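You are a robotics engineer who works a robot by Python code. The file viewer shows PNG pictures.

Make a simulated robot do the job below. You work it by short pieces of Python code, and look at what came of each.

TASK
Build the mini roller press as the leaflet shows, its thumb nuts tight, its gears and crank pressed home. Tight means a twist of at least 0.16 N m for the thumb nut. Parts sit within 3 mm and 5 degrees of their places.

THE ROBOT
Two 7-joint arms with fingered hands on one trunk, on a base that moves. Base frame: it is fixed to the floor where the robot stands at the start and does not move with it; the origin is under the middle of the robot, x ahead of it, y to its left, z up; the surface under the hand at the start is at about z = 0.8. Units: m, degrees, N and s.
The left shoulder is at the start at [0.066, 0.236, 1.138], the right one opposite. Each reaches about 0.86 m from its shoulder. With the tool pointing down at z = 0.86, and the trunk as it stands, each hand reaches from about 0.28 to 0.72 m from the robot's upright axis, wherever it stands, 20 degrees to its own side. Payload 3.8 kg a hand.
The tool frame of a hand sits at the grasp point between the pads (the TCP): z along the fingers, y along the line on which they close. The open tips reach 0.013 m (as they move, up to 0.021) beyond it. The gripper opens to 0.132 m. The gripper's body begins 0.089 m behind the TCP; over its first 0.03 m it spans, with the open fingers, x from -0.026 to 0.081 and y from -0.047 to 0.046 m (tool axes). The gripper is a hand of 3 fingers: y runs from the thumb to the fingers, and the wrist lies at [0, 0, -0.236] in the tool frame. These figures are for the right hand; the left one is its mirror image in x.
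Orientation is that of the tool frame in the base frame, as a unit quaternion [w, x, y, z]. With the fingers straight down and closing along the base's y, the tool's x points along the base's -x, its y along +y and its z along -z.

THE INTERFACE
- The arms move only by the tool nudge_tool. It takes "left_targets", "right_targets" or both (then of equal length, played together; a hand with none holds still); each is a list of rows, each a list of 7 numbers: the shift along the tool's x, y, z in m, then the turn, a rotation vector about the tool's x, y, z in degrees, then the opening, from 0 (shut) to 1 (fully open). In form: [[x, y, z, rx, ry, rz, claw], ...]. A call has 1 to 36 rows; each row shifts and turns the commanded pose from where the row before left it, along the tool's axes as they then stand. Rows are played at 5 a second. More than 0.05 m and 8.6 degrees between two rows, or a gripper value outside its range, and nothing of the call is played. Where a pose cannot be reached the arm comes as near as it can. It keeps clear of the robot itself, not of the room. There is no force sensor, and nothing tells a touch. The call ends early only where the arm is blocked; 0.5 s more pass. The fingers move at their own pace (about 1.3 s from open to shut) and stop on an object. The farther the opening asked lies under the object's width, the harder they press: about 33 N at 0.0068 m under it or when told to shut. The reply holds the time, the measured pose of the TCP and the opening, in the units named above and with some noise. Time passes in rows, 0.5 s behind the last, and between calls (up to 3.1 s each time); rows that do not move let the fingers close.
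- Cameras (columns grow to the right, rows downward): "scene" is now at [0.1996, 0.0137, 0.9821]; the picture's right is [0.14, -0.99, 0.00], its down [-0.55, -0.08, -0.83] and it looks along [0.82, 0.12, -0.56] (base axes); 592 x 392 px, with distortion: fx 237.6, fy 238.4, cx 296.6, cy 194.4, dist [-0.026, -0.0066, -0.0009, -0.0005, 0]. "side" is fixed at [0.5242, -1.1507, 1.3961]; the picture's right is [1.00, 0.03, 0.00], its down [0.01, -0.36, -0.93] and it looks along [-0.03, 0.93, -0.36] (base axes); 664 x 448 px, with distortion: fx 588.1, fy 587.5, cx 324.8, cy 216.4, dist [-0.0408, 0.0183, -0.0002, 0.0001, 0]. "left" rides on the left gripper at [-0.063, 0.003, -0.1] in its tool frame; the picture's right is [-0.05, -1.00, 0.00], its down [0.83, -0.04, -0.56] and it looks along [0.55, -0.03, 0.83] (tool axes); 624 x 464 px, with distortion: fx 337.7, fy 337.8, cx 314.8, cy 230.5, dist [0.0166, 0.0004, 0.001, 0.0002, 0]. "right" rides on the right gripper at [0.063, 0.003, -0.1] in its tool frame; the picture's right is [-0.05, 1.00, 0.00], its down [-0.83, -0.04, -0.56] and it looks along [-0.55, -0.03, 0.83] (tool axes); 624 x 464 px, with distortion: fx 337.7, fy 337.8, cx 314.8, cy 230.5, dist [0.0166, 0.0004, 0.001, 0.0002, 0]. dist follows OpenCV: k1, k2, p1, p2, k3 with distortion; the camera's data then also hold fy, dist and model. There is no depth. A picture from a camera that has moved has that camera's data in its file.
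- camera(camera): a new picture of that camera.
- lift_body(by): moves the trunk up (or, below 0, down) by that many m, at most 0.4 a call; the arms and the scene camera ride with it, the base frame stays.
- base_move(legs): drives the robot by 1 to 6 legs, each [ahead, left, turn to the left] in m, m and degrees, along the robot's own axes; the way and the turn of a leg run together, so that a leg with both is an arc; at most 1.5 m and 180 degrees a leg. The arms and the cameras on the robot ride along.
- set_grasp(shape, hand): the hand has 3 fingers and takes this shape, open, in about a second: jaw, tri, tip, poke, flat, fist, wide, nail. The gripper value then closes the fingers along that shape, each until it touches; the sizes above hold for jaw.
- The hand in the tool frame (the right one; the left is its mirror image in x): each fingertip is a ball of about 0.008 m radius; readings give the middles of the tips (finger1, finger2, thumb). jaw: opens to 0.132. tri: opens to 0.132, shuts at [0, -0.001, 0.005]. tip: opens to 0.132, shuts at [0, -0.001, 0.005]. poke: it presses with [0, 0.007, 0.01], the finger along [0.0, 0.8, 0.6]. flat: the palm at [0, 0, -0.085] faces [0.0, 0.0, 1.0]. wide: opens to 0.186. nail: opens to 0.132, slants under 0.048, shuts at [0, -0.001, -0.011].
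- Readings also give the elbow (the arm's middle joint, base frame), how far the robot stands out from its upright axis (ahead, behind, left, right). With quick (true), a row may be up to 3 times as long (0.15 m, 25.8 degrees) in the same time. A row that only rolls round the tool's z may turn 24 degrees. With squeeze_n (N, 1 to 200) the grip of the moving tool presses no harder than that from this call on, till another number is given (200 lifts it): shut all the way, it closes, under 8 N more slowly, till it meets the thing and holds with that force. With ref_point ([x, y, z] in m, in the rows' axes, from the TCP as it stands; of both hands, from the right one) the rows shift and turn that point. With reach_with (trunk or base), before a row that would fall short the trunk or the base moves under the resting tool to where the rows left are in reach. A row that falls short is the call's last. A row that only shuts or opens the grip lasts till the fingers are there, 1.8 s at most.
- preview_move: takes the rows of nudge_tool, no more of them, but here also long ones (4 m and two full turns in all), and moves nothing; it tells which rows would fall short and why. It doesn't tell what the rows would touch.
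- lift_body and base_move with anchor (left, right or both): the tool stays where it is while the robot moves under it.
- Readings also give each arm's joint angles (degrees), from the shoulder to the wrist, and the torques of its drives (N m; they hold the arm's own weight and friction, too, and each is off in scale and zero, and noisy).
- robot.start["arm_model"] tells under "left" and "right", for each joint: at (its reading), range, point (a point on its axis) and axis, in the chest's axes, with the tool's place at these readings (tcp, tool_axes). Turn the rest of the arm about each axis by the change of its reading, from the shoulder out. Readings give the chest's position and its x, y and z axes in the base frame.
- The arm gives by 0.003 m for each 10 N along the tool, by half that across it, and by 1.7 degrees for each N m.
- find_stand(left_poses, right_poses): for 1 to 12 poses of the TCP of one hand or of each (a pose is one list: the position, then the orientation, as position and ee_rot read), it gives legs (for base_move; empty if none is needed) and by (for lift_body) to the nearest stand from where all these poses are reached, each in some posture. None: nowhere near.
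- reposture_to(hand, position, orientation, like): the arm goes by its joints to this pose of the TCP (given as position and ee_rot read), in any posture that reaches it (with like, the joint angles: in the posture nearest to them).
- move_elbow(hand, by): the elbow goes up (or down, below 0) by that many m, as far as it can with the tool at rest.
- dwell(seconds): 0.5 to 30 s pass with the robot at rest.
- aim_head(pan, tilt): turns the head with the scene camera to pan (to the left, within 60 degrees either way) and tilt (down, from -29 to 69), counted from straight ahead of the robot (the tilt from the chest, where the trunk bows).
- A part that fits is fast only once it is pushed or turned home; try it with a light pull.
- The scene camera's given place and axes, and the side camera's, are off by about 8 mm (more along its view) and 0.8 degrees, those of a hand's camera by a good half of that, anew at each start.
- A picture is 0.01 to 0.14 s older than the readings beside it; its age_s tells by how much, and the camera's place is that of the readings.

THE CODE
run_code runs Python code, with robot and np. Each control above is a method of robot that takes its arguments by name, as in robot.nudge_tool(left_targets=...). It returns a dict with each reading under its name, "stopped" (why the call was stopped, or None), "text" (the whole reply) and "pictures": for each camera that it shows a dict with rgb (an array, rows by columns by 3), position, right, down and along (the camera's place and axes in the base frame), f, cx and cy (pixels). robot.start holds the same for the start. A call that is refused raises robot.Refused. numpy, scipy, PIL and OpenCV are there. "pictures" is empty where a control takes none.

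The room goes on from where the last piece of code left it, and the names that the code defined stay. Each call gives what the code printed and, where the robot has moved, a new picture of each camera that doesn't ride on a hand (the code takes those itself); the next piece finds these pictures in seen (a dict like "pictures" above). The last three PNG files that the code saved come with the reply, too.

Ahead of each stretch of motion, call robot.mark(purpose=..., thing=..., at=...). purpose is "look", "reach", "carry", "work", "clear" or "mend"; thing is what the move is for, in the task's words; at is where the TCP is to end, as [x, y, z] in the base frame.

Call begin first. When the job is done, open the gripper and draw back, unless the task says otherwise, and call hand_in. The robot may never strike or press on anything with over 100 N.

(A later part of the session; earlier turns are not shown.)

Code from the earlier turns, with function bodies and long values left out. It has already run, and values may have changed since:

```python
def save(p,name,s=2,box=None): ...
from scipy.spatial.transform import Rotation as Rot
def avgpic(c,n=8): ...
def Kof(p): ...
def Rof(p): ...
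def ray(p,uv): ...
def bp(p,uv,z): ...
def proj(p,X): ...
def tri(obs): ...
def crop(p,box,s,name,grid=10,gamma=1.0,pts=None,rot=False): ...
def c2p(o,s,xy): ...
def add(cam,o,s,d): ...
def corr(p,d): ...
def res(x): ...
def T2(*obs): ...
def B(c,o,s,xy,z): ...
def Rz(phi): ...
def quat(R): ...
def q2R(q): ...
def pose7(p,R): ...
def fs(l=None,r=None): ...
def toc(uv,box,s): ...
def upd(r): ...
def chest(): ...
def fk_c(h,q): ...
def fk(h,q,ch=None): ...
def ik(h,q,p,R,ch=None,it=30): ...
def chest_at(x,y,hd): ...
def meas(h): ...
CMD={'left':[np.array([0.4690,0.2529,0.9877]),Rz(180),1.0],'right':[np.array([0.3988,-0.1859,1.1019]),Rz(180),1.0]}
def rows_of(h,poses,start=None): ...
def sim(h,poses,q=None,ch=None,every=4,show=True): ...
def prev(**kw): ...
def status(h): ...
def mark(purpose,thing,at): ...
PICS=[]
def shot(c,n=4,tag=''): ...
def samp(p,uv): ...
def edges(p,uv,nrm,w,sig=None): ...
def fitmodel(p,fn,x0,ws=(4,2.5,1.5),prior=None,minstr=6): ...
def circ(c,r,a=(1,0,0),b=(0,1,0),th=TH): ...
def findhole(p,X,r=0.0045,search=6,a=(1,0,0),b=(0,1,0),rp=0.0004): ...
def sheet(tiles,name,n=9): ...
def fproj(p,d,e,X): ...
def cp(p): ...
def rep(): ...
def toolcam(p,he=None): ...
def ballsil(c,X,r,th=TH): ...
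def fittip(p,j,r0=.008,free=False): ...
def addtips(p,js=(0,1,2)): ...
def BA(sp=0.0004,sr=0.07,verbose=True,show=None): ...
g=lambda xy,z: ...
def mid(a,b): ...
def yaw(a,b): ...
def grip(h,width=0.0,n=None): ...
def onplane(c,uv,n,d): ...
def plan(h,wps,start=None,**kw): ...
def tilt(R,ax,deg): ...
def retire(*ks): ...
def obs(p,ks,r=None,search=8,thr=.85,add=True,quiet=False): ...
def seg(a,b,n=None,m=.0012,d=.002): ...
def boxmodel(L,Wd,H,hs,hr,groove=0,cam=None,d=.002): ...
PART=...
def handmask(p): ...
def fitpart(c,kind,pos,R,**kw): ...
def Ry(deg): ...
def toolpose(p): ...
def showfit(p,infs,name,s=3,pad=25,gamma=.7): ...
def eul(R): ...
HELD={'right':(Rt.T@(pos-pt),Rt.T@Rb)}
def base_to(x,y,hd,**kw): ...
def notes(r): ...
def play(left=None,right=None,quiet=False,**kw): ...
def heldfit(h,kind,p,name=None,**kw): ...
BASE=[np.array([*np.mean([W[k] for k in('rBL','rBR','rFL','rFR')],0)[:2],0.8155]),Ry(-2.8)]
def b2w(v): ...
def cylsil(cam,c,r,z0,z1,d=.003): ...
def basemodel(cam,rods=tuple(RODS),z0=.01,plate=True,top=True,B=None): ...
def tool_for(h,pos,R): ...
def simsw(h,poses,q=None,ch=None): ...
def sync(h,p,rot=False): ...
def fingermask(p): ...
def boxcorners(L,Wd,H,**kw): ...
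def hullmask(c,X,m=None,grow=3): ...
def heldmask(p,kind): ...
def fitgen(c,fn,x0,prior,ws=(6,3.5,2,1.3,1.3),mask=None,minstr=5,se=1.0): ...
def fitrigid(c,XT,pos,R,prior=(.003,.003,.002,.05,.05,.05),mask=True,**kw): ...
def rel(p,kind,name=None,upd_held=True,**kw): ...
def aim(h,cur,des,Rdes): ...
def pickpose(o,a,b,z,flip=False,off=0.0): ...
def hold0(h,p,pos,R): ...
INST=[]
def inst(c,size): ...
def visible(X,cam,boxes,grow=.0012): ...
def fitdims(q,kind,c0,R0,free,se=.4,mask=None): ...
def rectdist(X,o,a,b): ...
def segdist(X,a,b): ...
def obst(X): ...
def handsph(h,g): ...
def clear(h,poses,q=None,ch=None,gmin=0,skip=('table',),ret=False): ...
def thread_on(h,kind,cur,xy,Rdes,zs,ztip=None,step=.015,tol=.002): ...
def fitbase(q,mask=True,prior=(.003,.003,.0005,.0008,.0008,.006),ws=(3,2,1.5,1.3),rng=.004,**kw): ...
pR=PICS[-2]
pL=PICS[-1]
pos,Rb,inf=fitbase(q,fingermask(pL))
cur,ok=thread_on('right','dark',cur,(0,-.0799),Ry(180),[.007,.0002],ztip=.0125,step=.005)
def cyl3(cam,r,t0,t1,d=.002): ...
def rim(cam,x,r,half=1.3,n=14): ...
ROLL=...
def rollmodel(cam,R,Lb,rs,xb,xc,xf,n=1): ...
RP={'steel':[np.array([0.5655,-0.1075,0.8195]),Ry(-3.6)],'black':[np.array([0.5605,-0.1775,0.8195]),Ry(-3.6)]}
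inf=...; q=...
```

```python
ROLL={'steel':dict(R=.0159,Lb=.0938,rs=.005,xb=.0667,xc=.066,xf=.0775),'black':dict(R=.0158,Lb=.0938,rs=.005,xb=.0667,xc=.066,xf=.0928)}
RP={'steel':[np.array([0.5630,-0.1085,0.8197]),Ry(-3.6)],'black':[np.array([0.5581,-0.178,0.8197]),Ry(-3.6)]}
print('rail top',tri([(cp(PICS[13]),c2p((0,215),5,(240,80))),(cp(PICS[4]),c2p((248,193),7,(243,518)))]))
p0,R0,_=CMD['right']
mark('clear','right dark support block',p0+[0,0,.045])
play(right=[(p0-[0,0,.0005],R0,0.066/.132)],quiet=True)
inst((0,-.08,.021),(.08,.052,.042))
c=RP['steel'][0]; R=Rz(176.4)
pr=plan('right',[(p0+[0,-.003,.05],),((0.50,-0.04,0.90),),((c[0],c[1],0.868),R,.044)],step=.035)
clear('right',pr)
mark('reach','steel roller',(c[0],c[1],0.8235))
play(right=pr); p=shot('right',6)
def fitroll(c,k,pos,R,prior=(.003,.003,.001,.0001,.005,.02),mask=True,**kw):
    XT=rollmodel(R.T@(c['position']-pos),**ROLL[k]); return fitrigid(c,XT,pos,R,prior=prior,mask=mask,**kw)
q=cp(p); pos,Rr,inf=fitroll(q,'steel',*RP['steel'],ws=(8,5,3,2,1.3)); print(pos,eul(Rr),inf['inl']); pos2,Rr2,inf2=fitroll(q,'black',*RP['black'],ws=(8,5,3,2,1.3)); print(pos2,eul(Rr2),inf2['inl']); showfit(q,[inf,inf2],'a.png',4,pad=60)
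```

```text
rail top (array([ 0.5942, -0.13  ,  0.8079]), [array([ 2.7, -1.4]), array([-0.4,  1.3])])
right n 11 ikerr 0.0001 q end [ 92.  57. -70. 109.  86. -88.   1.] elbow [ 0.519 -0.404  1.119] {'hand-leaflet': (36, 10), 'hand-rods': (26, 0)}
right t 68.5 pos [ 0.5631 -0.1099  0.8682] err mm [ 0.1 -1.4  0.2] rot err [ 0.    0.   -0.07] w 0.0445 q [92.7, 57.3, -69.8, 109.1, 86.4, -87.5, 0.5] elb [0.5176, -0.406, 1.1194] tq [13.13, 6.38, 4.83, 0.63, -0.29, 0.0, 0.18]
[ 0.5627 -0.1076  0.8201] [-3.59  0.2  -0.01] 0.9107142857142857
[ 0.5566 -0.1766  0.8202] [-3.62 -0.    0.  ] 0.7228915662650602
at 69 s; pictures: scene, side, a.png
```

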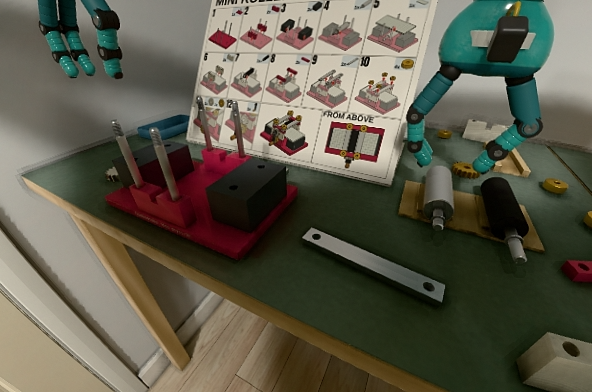

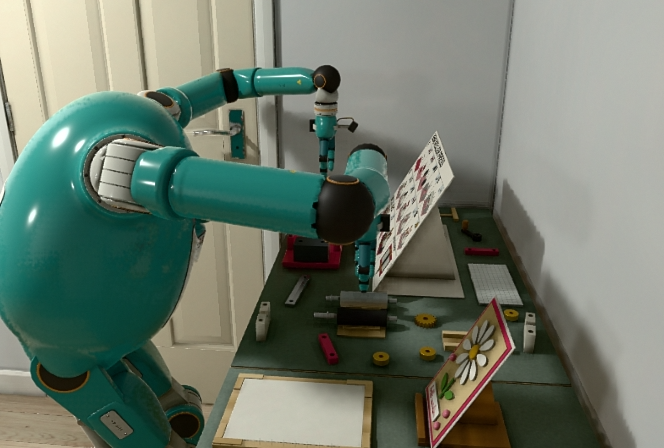

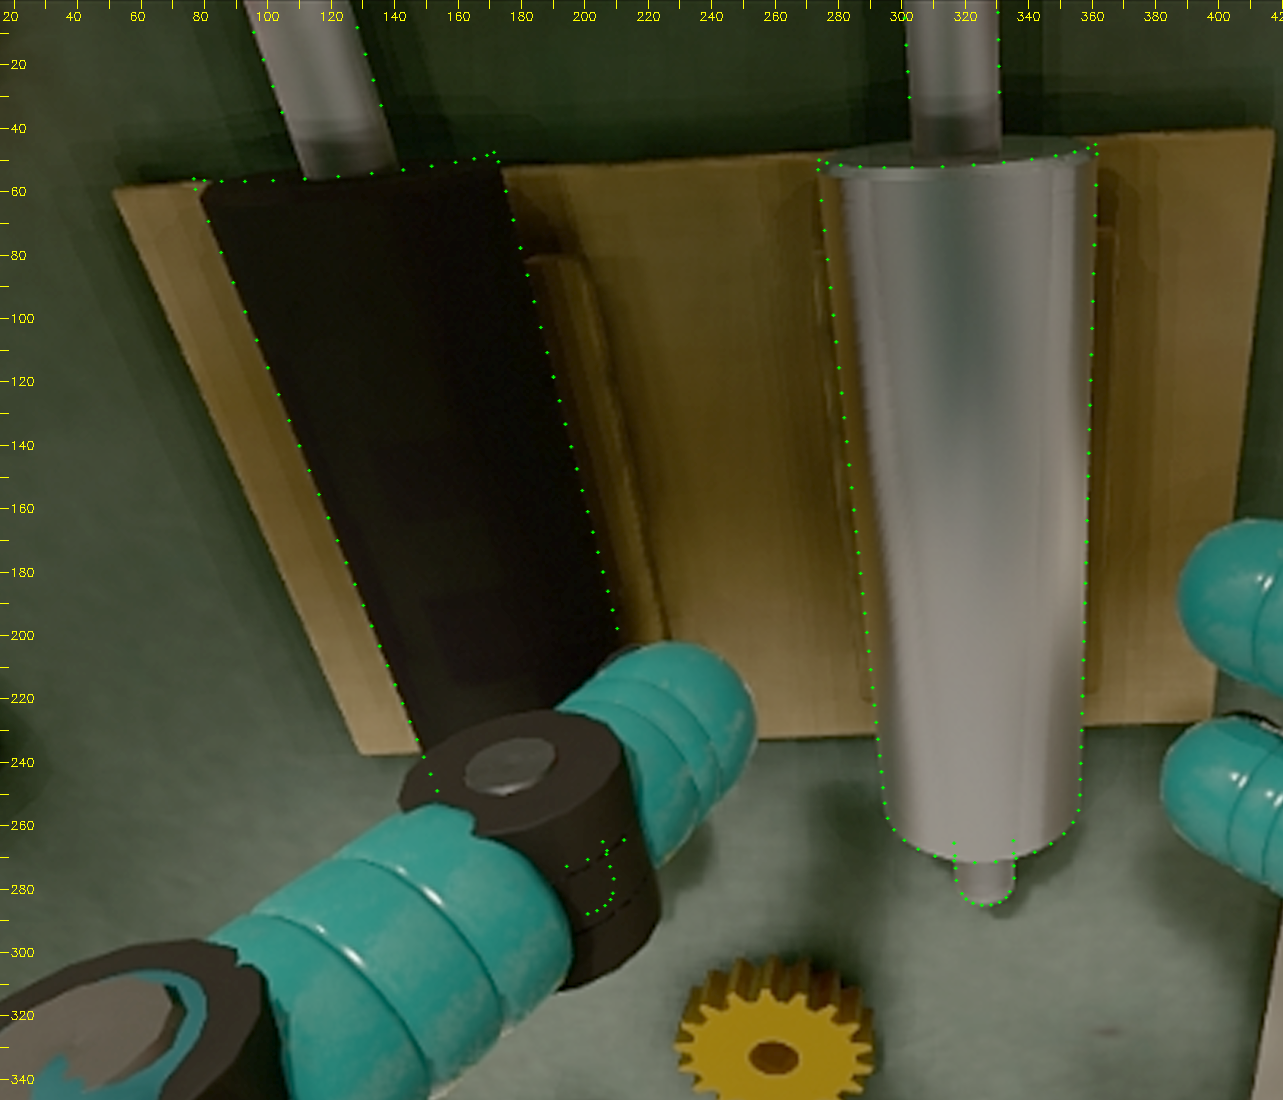

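```python
def rollhull(k,pos,R):
    D=ROLL[k]; return [pos+np.vstack([circ((x,0,0),r,(0,1,0),(0,0,1))[0] for x in xs])@R.T for r,xs in((D['R'],(-D['Lb']/2,D['Lb']/2)),(.0055,(-D['xf'],D['xb'])))]
_heldmask=heldmask; _heldfit=heldfit
def heldmask(p,kind):
    if kind not in ROLL: return _heldmask(p,kind)
    m=fingermask(p)
    for X in rollhull(kind,*HELD[p['cam']]): m=hullmask(toolcam(p),X,m)
    return m
def heldfit(h,kind,p,name=None,**kw):
    if kind not in ROLL: return _heldfit(h,kind,p,name,**kw)
    c=toolcam(p); pos,R,inf=fitroll(c,kind,*HELD[h],prior=(.003,.003,.002,.0001,.03,.03),**kw); HELD[h]=(pos,R)
    print('held',np.round(pos*1000,2),eul(np.diag([-1,1,-1.])@R),'inl %.2f'%inf['inl'])
    if name: showfit(c,[inf],name,4)
    return inf
PART['steel']=dict(H=0); PART['black']=dict(H=0)
sync('right',p,rot=True); RP['steel']=[pos,Ry(eul(Rr)[0])]
R=Rz(180+eul(Rr)[0]); tg=np.array([pos[0],pos[1],0.8238])+R@[.004,0,0]
play(right=plan('right',[(tg,R)],step=.012)); p=shot('right'); pos,Rr,inf=fitroll(cp(p),'steel',*RP['steel'],ws=(8,5,3,2,1.3)); print(pos,eul(Rr),inf['inl'])
if inf['inl']>.6:
    grip('right',0,22); p=shot('right'); hold0('right',p,pos,Rr); heldfit('right','steel',p); heldfit('right','steel',p,'a.png')
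    mark('carry','steel roller',b2w((-.004,0,.031)))
    play(right=plan('right',[(tg+[0,0,.05],)],step=.02)); p=shot('right'); heldfit('right','steel',p); heldfit('right','steel',p,'b.png')
```

```text
sync right [ 0.5 -0.8  1. ] [ 0.1  -0.11 -0.03]
right t 70.1 pos [ 0.5591 -0.107   0.8233] err mm [ 0.3  0.3 -0.5] rot err [ 0.   -0.   -0.08] w 0.0446 q [88.6, 55.0, -72.1, 108.3, 81.2, -84.1, 1.3] elb [0.5184, -0.4005, 1.0945] tq [13.04, 6.43, 5.14, 1.5, -0.24, 0.01, 0.14]
[ 0.5632 -0.1088  0.8208] [-3.52  0.21 -0.01] 0.7894736842105263
width 0.0293 tips [[0.0122, 0.0222, 0.0048], [-0.0126, 0.0206, 0.0058], [-0.0005, -0.0224, 0.0027]]
held [-4.31 -0.13  2.13] [-0.03  0.58 -0.05] inl 0.83
held [-4.3  -0.14  2.12] [-0.03  0.59 -0.05] inl 0.82
right t 72.9 pos [ 0.5582 -0.1068  0.8726] err mm [-0.6  0.5 -1.2] rot err [ 0.   -0.   -0.08] w 0.0286 q [92.5, 56.9, -68.7, 109.8, 86.4, -88.6, 1.5] elb [0.5193, -0.4042, 1.1171] tq [15.07, 7.57, 7.02, 0.83, -0.19, -0.01, 0.02]
held [-4.53 -0.23  2.98] [-0.07  1.64 -0.05] inl 0.78
held [-4.53 -0.23  2.98] [-0.08  1.65 -0.05] inl 0.78
at 73 s; pictures: scene, side, a.png, b.png
```

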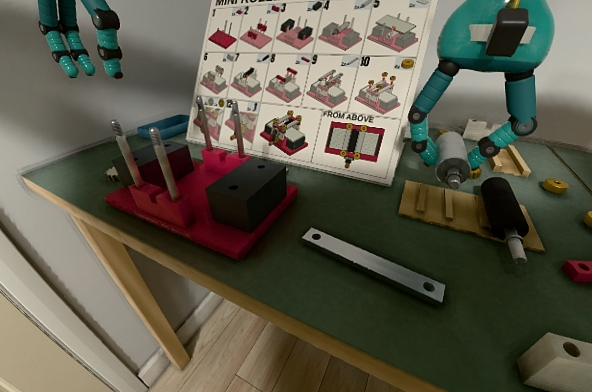

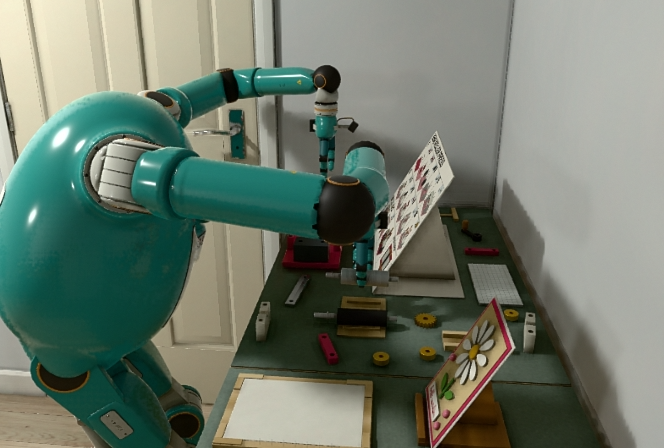

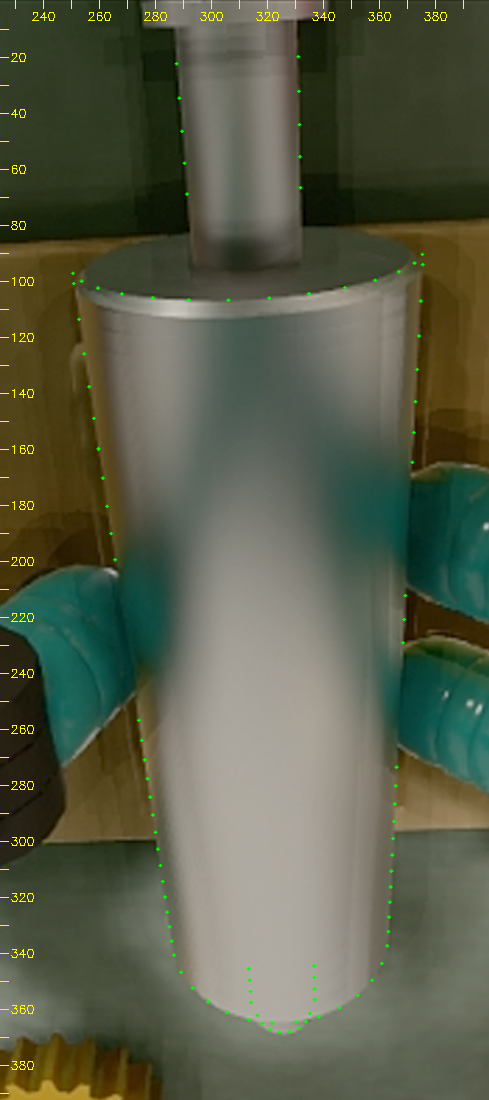

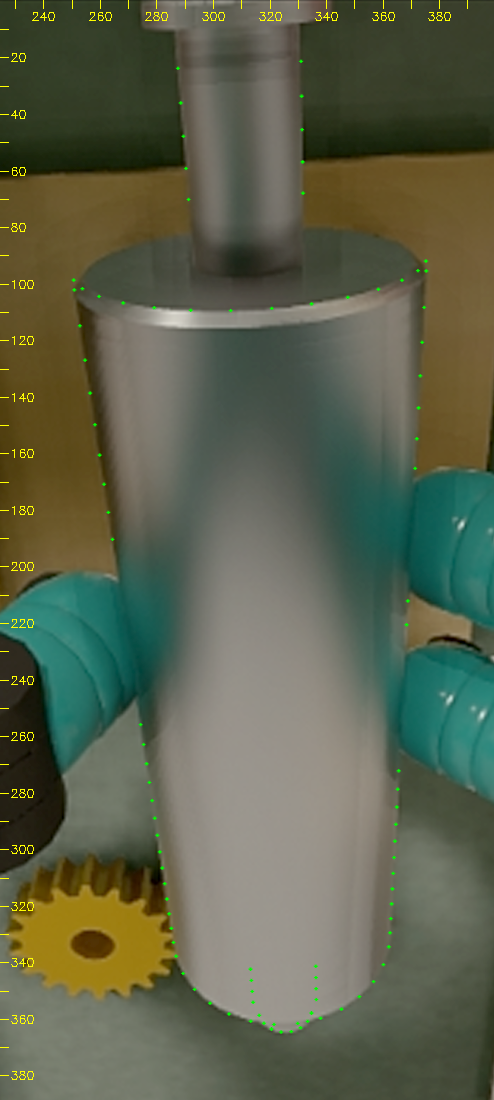

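```python
ph,Rh=tool_for('right',b2w((0,0,.056)),BASE[1])
top=np.array([ph[0],ph[1],0.962])
pr=plan('right',[((0.50,-0.03,0.94),),(top+[0.0,-.07,0],Rh),(top,Rh),(top-[0,0,.035],Rh)],step=.03,blend=.03)
clear('right',pr,gmin=.22)
play(right=pr); p=shot('right'); cur=rel(p,'steel','a.png')
```

```text
right n 15 ikerr 0.0001 q end [114.   8. -71.  71.  89. -93.  15.] elbow [ 0.471 -0.118  1.151] {'hand-rods': (27, 14)}
right t 76.5 pos [0.445  0.1795 0.9263] err mm [ 0.1  0.7 -0.7] rot err [-0.35  0.17 -0.07] w 0.0286 q [113.8, 7.5, -71.2, 70.2, 88.5, -92.9, 14.0] elb [0.4677, -0.1162, 1.1483] tq [15.23, 8.12, 6.37, 1.35, -0.33, 0.0, 0.1]
held [-4.81 -0.16  2.38] [-0.03  2.14 -0.05] inl 0.70
base [0.4493 0.1793 0.8167] [-2.8  -0.01  0.  ] inl 0.73 n 229 | part top [  0.76   0.84 107.43] bottom [  0.76   0.84 107.43] [ 0.05  0.61 -0.15]
at 77 s; pictures: scene, side, a.png
```

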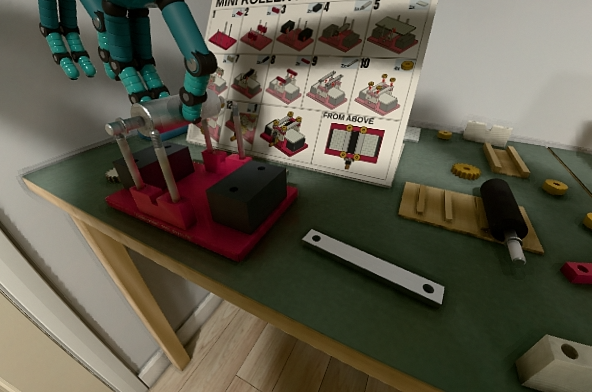

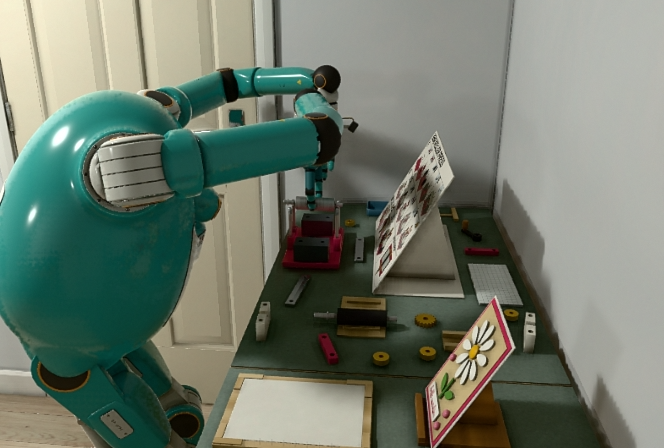

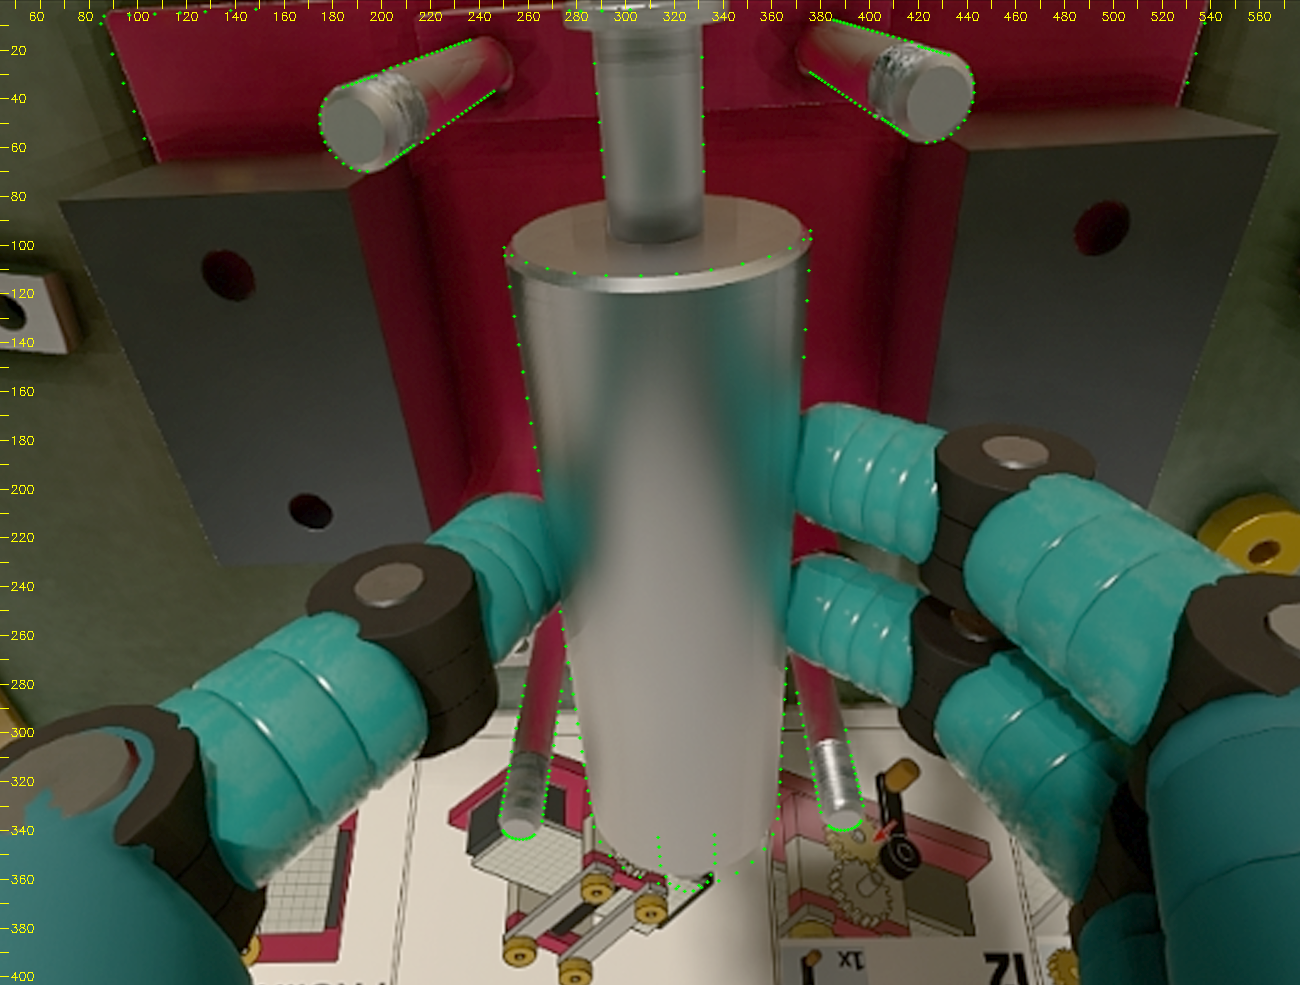

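```python
p=PICS[-1]; c=toolcam(p); hp,hR=HELD['right']; best=None
for a in (0,1.5,3,4.5):
    pos,R_,inf=fitroll(c,'steel',hp+[0,0,.0003*a],Rot.from_euler('y',a,degrees=True).as_matrix()@hR,prior=(.003,.003,.002,.0001,.03,.03),mask=fingermask(p)*0+handmask(p),ws=(4,2.5,1.5,1.3),minstr=3)
    print(a,np.round(pos*1000,2),eul(np.diag([-1,1,-1.])@R_),inf['inl'])
    if best is None or inf['inl']>best[2]['inl']: best=(pos,R_,inf)
showfit(c,[best[2]],'a.png',4)
sd=shot('side',8); pt,Rt=toolpose(p); X=np.vstack(rollhull('steel',pt+Rt@best[0],Rt@best[1])); showfit(sd,[proj(cp(sd),X[::3])],'b.png',12,pad=12)
```

```text
0 [-4.8  -0.14  2.31] [-0.01  2.13 -0.05] 0.673469387755102
1.5 [-5.86 -0.23  3.22] [-0.09  3.44 -0.05] 0.6764705882352942
3 [-5.84 -0.23  3.23] [-0.08  3.48 -0.05] 0.6862745098039216
4.5 [-5.85 -0.24  3.21] [-0.1   3.45 -0.05] 0.6666666666666666
at 77 s; pictures: a.png, b.png
```

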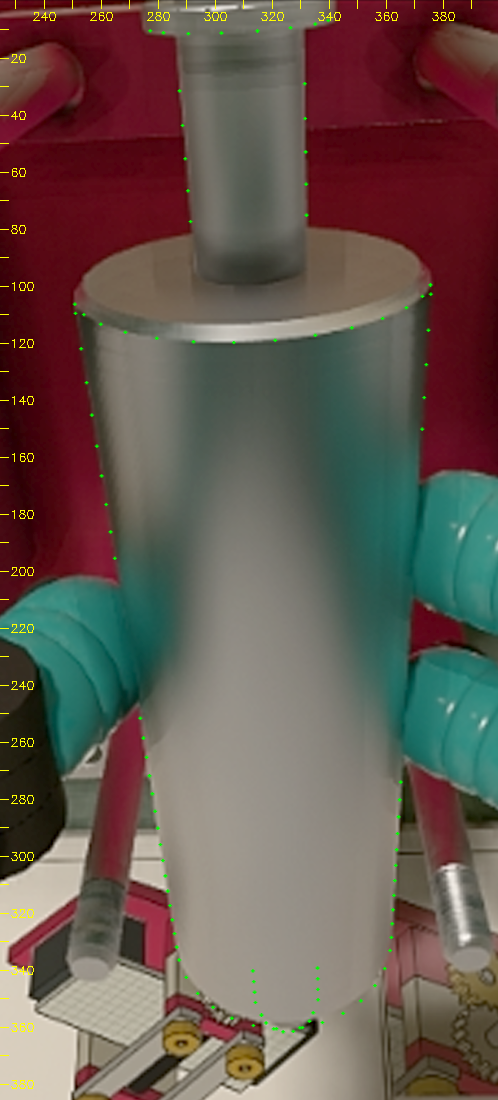

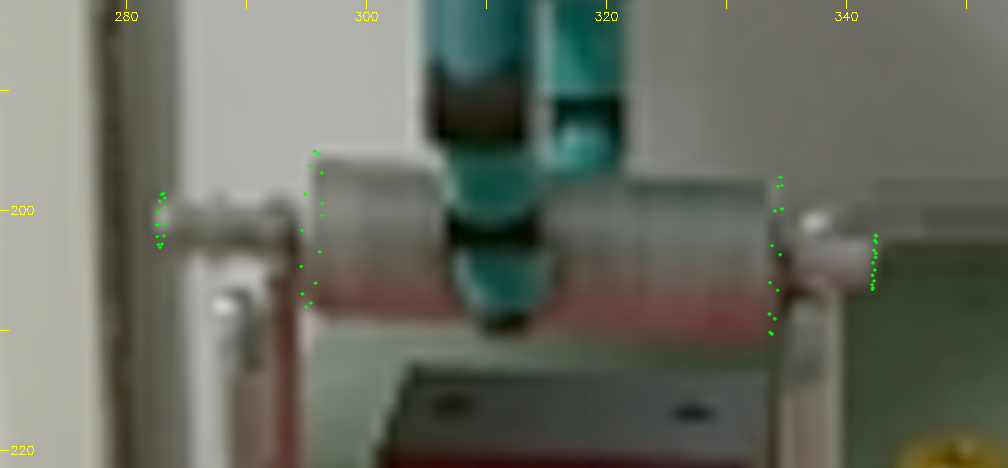

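```python
def rollmodel(cam,R,Lb,rs,xb,xc,xf,n=1):
    ch=.001
    S=cyl3(cam,R,-Lb/2+.002,Lb/2-.002,d=30*n)+cyl3(cam,rs,-xf+.001,-xc-.003,d=6*n)+cyl3(cam,rs,-xc+.002,-Lb/2-.004,d=8*n)
    S+=[rim(cam,-Lb/2+ch,R,1.2,20),rim(cam,Lb/2-ch,R,1.2,24),rim(cam,-xc,.007,1.1,n=10),rim(cam,-Lb/2,R-ch,1.2,20),rim(cam,-Lb/2,rs,1.0,8)]
    if cam[0]<-Lb/2-.004:
        a=np.arctan2(cam[2],cam[1])+np.pi; S+=[circ((-Lb/2,0,0),R-ch,(0,1,0),(0,0,1),a+s*np.linspace(.6,1.3,6)) for s in(-1,1)]
    return np.vstack([s[0] for s in S]),np.vstack([s[1] for s in S])
print([(p['id'],p['cam'],p['t']) for p in PICS[-8:]])
p=PICS[50]; q=cp(p); c0,R0=RP['steel']; cam=R0.T@(q['position']-c0); D=dict(ROLL['steel']); D['xc']=.065; ks=list(D)
def fn(x):
    X,T=rollmodel(cam,*x[4:]); R1=Ry(np.degrees(x[3]))@R0; return c0+x[:3]+X@R1.T,T@R1.T
x,inf=fitgen(q,fn,[.0005,-.001,.0005,0]+[D[a] for a in ks],[.003,.003,.001,.02,.0002,.001,.0002,.003,.002,.003],mask=handmask(p),ws=(6,4,3,2,1.3),se=.5,minstr=3)
print(c0+x[:3],dict(zip(ks,np.round(x[4:]*1000,2).tolist())),round(inf['inl'],2)); showfit(q,[inf],'a.png',4)
```

```text
[(47, 'right', 63.4), (48, 'right', 64.4), (49, 'right', 68.5), (50, 'right', 70.1), (51, 'right', 71.5), (52, 'right', 72.9), (53, 'right', 76.5), (54, 'side', 76.5)]
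[ 0.5636 -0.1088  0.8209] {'R': 15.94, 'Lb': 93.76, 'rs': 5.0, 'xb': 66.7, 'xc': 64.97, 'xf': 77.5} 0.89
at 77 s; pictures: a.png
```

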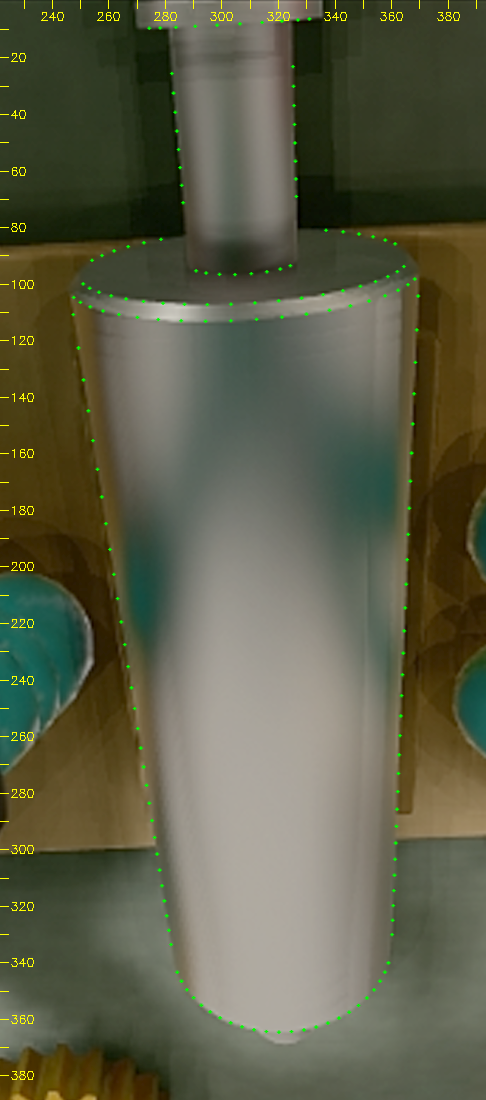

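```python
ROLL['steel']['xc']=ROLL['black']['xc']=.065
HELD['right']=best[:2]; heldfit('right','steel',PICS[53],minstr=3)
cur=rel(PICS[53],'steel')
p1,R1=aim('right',cur,(0,0,.052),np.eye(3))
play(right=plan('right',[(p1+[0,0,.02],R1),(p1,R1)],step=.02,astep=3))
p=shot('right',6); heldfit('right','steel',p,minstr=3); cur=rel(p,'steel','a.png')
```

```text
held [-4.95 -0.19  3.02] [-0.06  3.12 -0.05] inl 0.93
held [-4.95 -0.19  3.02] [-0.06  3.12 -0.05] inl 0.93
base [0.4493 0.1793 0.8167] [-2.8  -0.01  0.  ] inl 0.73 n 229 | part top [  0.92   0.81 106.79] bottom [  0.92   0.81 106.79] [ 0.03  1.59 -0.15]
right t 77.9 pos [0.4447 0.1798 0.8706] err mm [ 0.8  1.7 -1.5] rot err [-0.11  0.15 -0.15] w 0.0285 q [109.7, 6.3, -75.9, 71.4, 84.2, -88.0, 15.6] elb [0.4697, -0.1193, 1.1236] tq [15.52, 6.91, 6.6, 1.03, -0.35, 0.03, 0.04]
held [-4.99 -0.22  3.25] [-0.1   3.43 -0.05] inl 0.96
held [-4.99 -0.22  3.25] [-0.1   3.44 -0.05] inl 0.95
base [0.449  0.1797 0.8167] [-2.65  0.01 -0.  ] inl 0.70 n 236 | part top [ 0.41 -0.1  50.87] bottom [ 0.41 -0.1  50.87] [-0.03  0.34 -0.05]
at 78 s; pictures: scene, side, a.png
```

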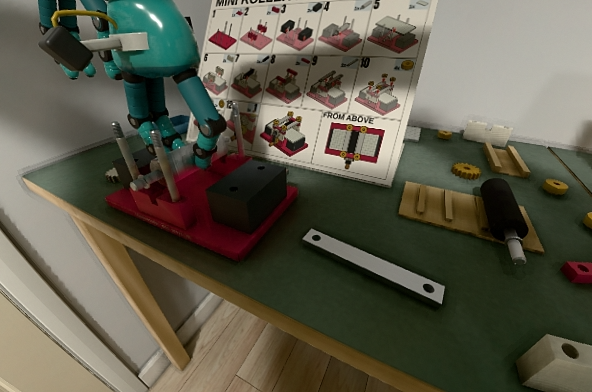

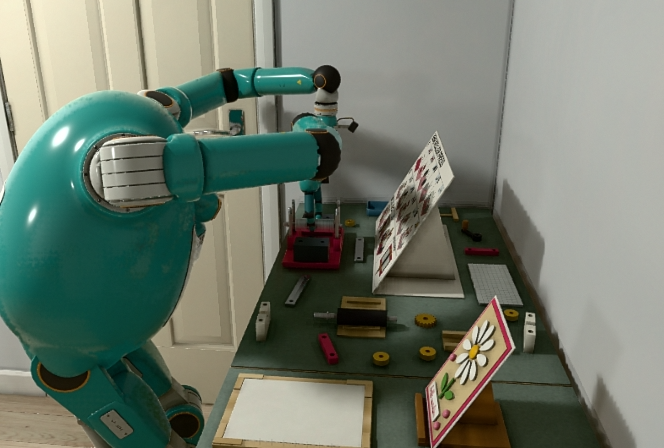

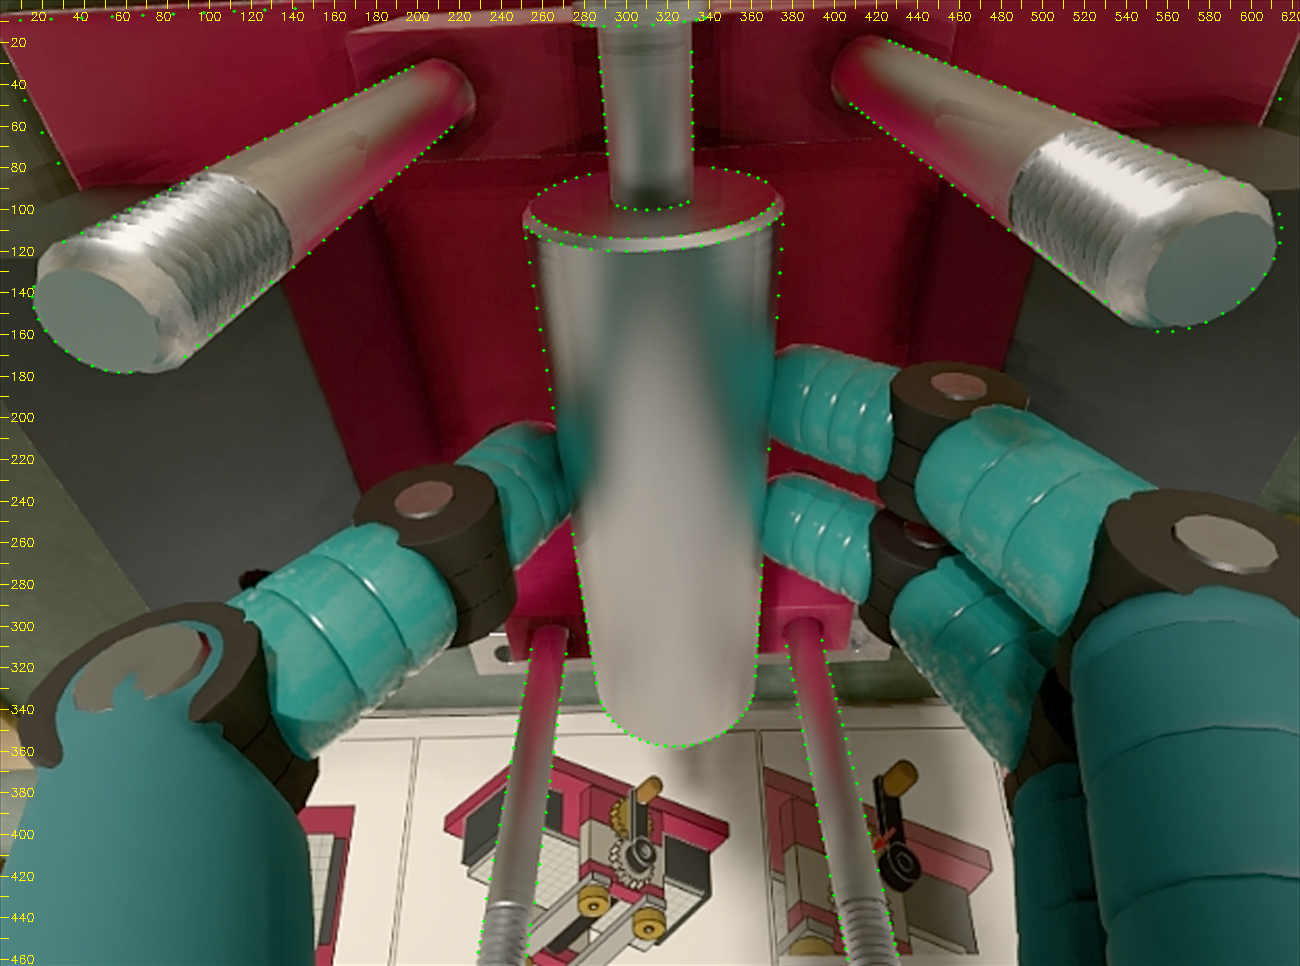

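```python
q=cp(PICS[-1]); a,Ra,bpos,bR=cur
def edge_in_base(q,bpos,bR,A,Bb,dirn,w=8):
    X,T=seg(A,Bb,n=20); dirn=np.array(dirn,float)
    x,inf=fitgen(q,lambda x:(bpos+(X+x[0]*dirn)@bR.T,T@bR.T),[0],[.002],ws=(w,w/2,1.5),minstr=2); return round(x[0]*1000,2),round(inf['inl'],2)
f1=edge_in_base(q,bpos,bR,(-.048,-.022,.032),(-.048,-.010,.032),(1,0,0)); f2=edge_in_base(q,bpos,bR,(-.048,.010,.032),(-.048,.022,.032),(1,0,0)); print('front inner',f1,f2)
print('back outer',edge_in_base(q,bpos,bR,(.064,.034,.032),(.064,.040,.032),(1,0,0),3),edge_in_base(q,bpos,bR,(.064,-.040,.032),(.064,-.034,.032),(1,0,0),3))
dx=np.clip((f1[0]+f2[0])/2000,-.0006,.0006)
p1,R1=aim('right',cur,(dx*.7,0,.034),np.eye(3))
play(right=plan('right',[(p1+[0,0,.014],R1),(p1,R1)],step=.005,blend=0))
p=shot('right',4); heldfit('right','steel',p,minstr=3); cur=rel(p,'steel','a.png')
```

```text
front inner (np.float64(0.44), 0.6) (np.float64(0.31), 0.85)
back outer (np.float64(-0.75), 1.0) (np.float64(-0.49), 1.0)
right t 79.5 pos [0.4453 0.1779 0.8549] err mm [ 1.6 -0.3 -0.3] rot err [-0.04  0.04 -0.18] w 0.0285 q [108.3, 5.9, -77.0, 71.5, 82.6, -86.7, 15.8] elb [0.4711, -0.1182, 1.118] tq [15.65, 5.72, 6.01, 1.25, -0.37, -0.01, 0.11]
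held [-5.   -0.24  3.21] [-0.08  3.49 -0.05] inl 0.90
held [-5.   -0.24  3.2 ] [-0.08  3.5  -0.05] inl 0.89
base [0.45   0.1798 0.8162] [-2.75  0.01  0.  ] inl 0.80 n 163 | part top [ 0.73 -0.38 36.86] bottom [ 0.73 -0.38 36.86] [ 0.01 -0.04  0.27]
at 80 s; pictures: scene, side, a.png
```

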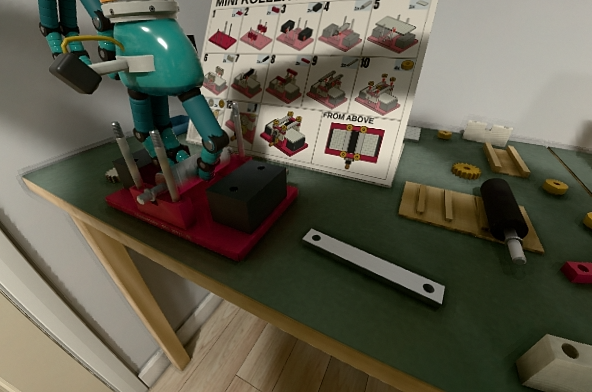

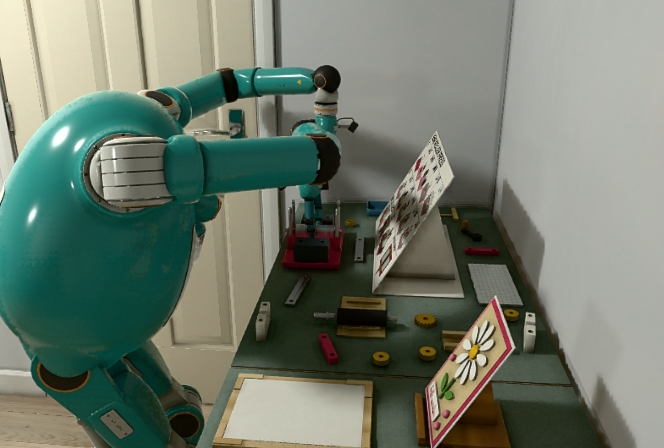

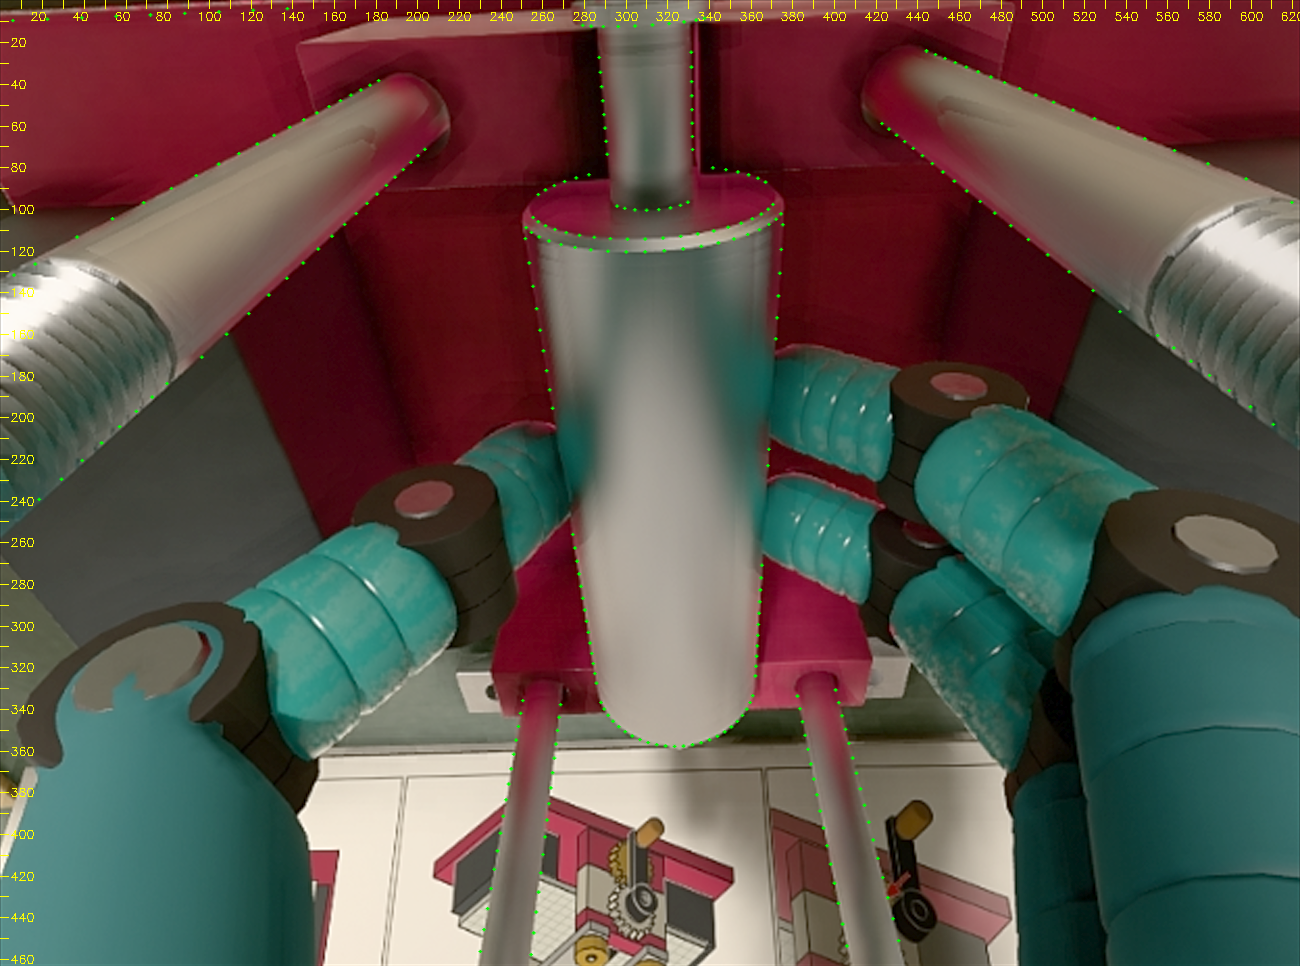

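```python
p1,R1=CMD['right'][0]+BASE[1]@[-.0004,.0003,-.0085],CMD['right'][1]
play(right=plan('right',[(p1,R1)],step=.004,blend=0))
p=shot('right',4); heldfit('right','steel',p,minstr=3); cur=rel(p,'steel','a.png',prior=(.003,.003,.002,.0008,.0008,.006))
crop(shot('scene',6),(100,130,230,240),8,'b.png',gamma=.7)
```

```text
right t 80.8 pos [0.4447 0.1788 0.8465] err mm [ 1.4  0.3 -0.2] rot err [-0.04  0.26 -0.18] w 0.0282 q [107.5, 5.5, -77.6, 71.1, 82.0, -86.0, 15.8] elb [0.4649, -0.1167, 1.1084] tq [15.63, 6.26, 6.02, 1.84, -0.29, 0.01, 0.13]
held [-5.   -0.52  3.28] [ 0.03  3.5  -0.05] inl 0.89
held [-5.01 -0.52  3.28] [ 0.03  3.5  -0.05] inl 0.88
base [0.4492 0.1788 0.8161] [-2.71 -0.01  0.  ] inl 0.85 n 131 | part top [ 0.43 -0.34 27.97] bottom [ 0.43 -0.34 27.97] [ 0.08 -0.04  0.24]
at 81 s; pictures: scene, side, a.png, b.png
```

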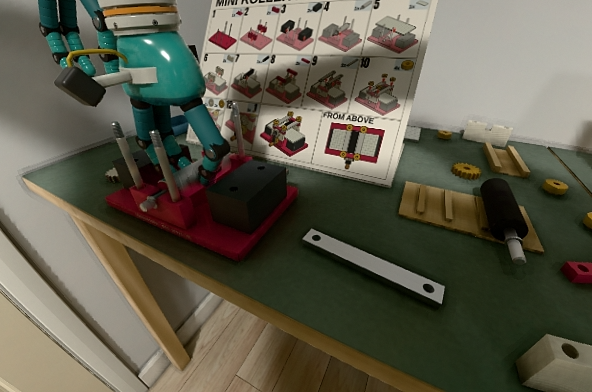

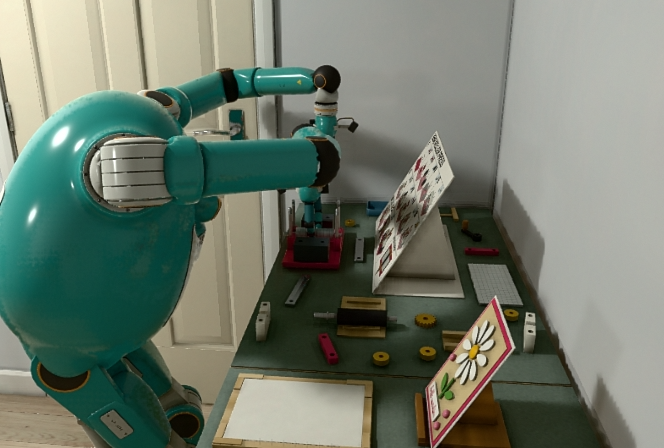

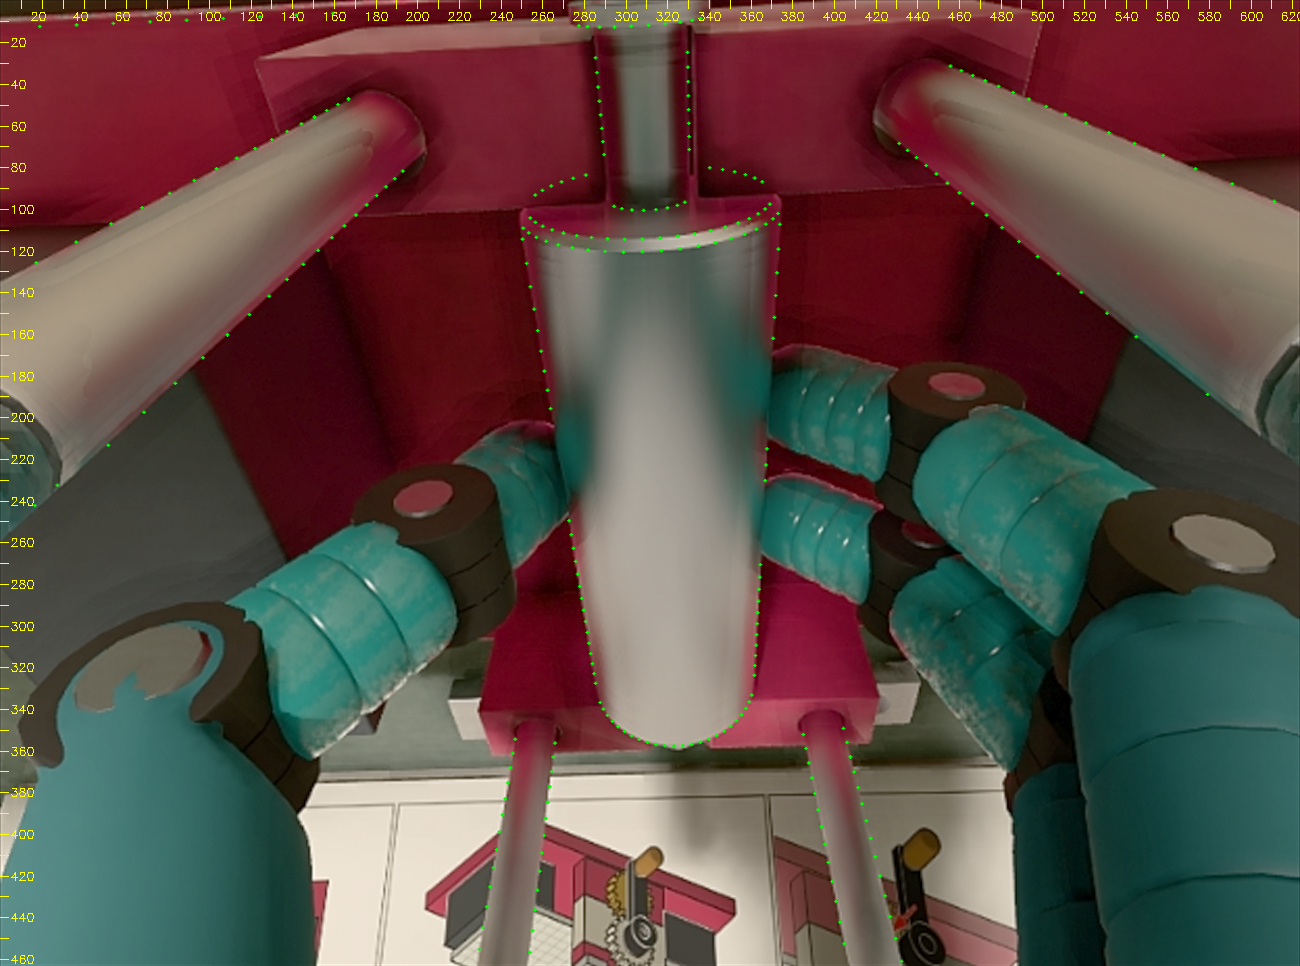

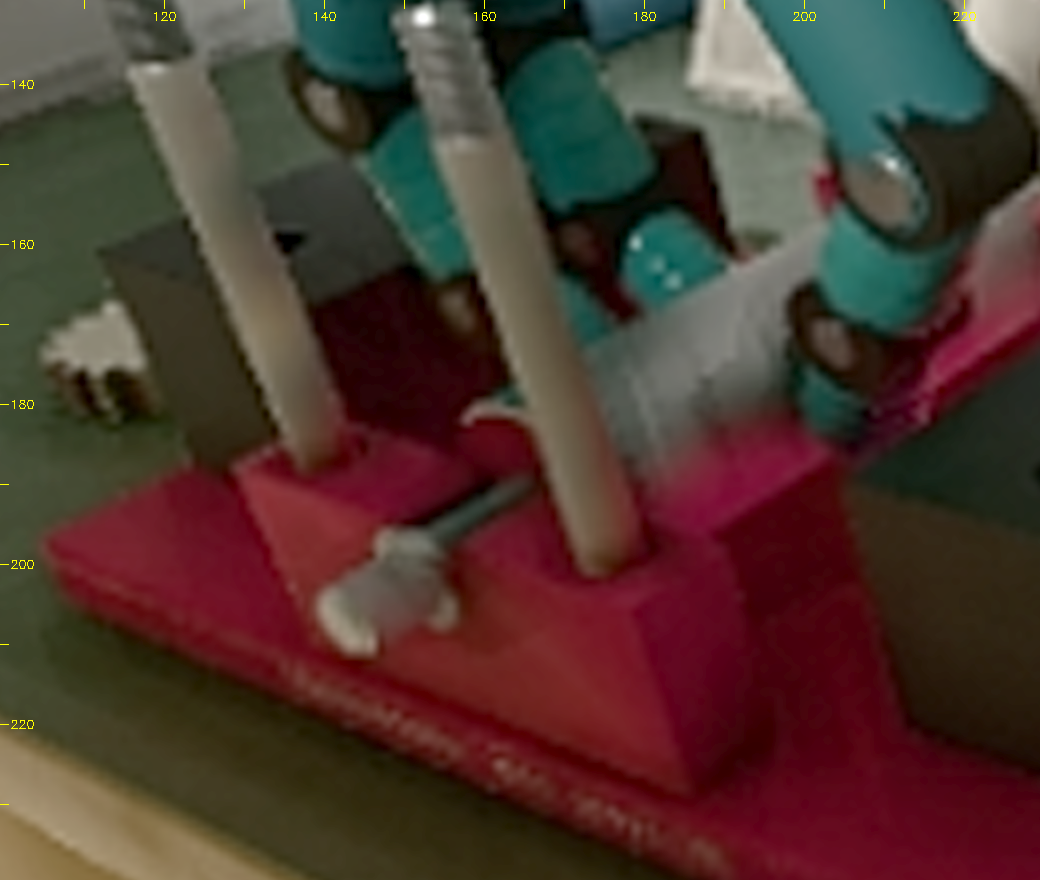

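```python
p0,R0,_=CMD['right']
play(right=[(p0-[0,0,.0015],R0,0.0)],quiet=True); status('right')
mark('clear','steel roller',p0+[0,0,.11])
grip('right',0.040)
play(right=plan('right',[(p0+[0,0,.108],Rz(177.3))],step=.035))
inst((0,0,.027),(.094,.03,.03))
p=shot('right',6,tag='steel seated'); q=cp(p); bpos,bR,inf=fitbase(q,fingermask(p)); print(bpos,eul(bR),inf['inl'])
pos,Rr,inf2=fitroll(q,'steel',bpos+bR@[0,0,.027],bR,prior=(.002,.002,.002,.0001,.02,.02),mask=fingermask(p),minstr=3); print(bR.T@(pos-bpos)*1000,eul(bR.T@Rr),inf2['inl']); showfit(q,[inf,inf2],'a.png',3)
crop(cp(PICS[35]),(395,130,624,330),5,'b.png')
```

```text
right t 81.2 pos [0.4448 0.1788 0.8464] err mm [1.5 0.3 1.2] rot err [ 0.07  0.03 -0.06] w 0.0282 q [107.5, 5.5, -77.6, 71.0, 82.0, -86.0, 15.7] elb [0.4649, -0.1167, 1.1084] tq [14.71, 5.55, 5.5, 0.6, -0.48, 0.15, 0.06]
width 0.0396 tips [[0.0128, 0.0275, 0.0051], [-0.0127, 0.0276, 0.0045], [-0.0003, -0.0289, 0.0037]]
right t 83.9 pos [0.444  0.1776 0.9532] err mm [ 0.7 -0.9 -1.5] rot err [-0.34  0.01 -0.28] w 0.04 q [116.3, 8.2, -68.9, 69.2, 91.3, -95.4, 13.6] elb [0.467, -0.1165, 1.1613] tq [13.85, 6.36, 4.95, 0.21, -0.21, -0.03, 0.07]
[0.4485 0.1787 0.8163] [-2.76  0.    0.  ] 0.781021897810219
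[ 0.209   0.2839 26.3638] [ 0.13 -0.37  0.02] 0.8705882352941177
at 84 s; pictures: scene, side, a.png, b.png
```

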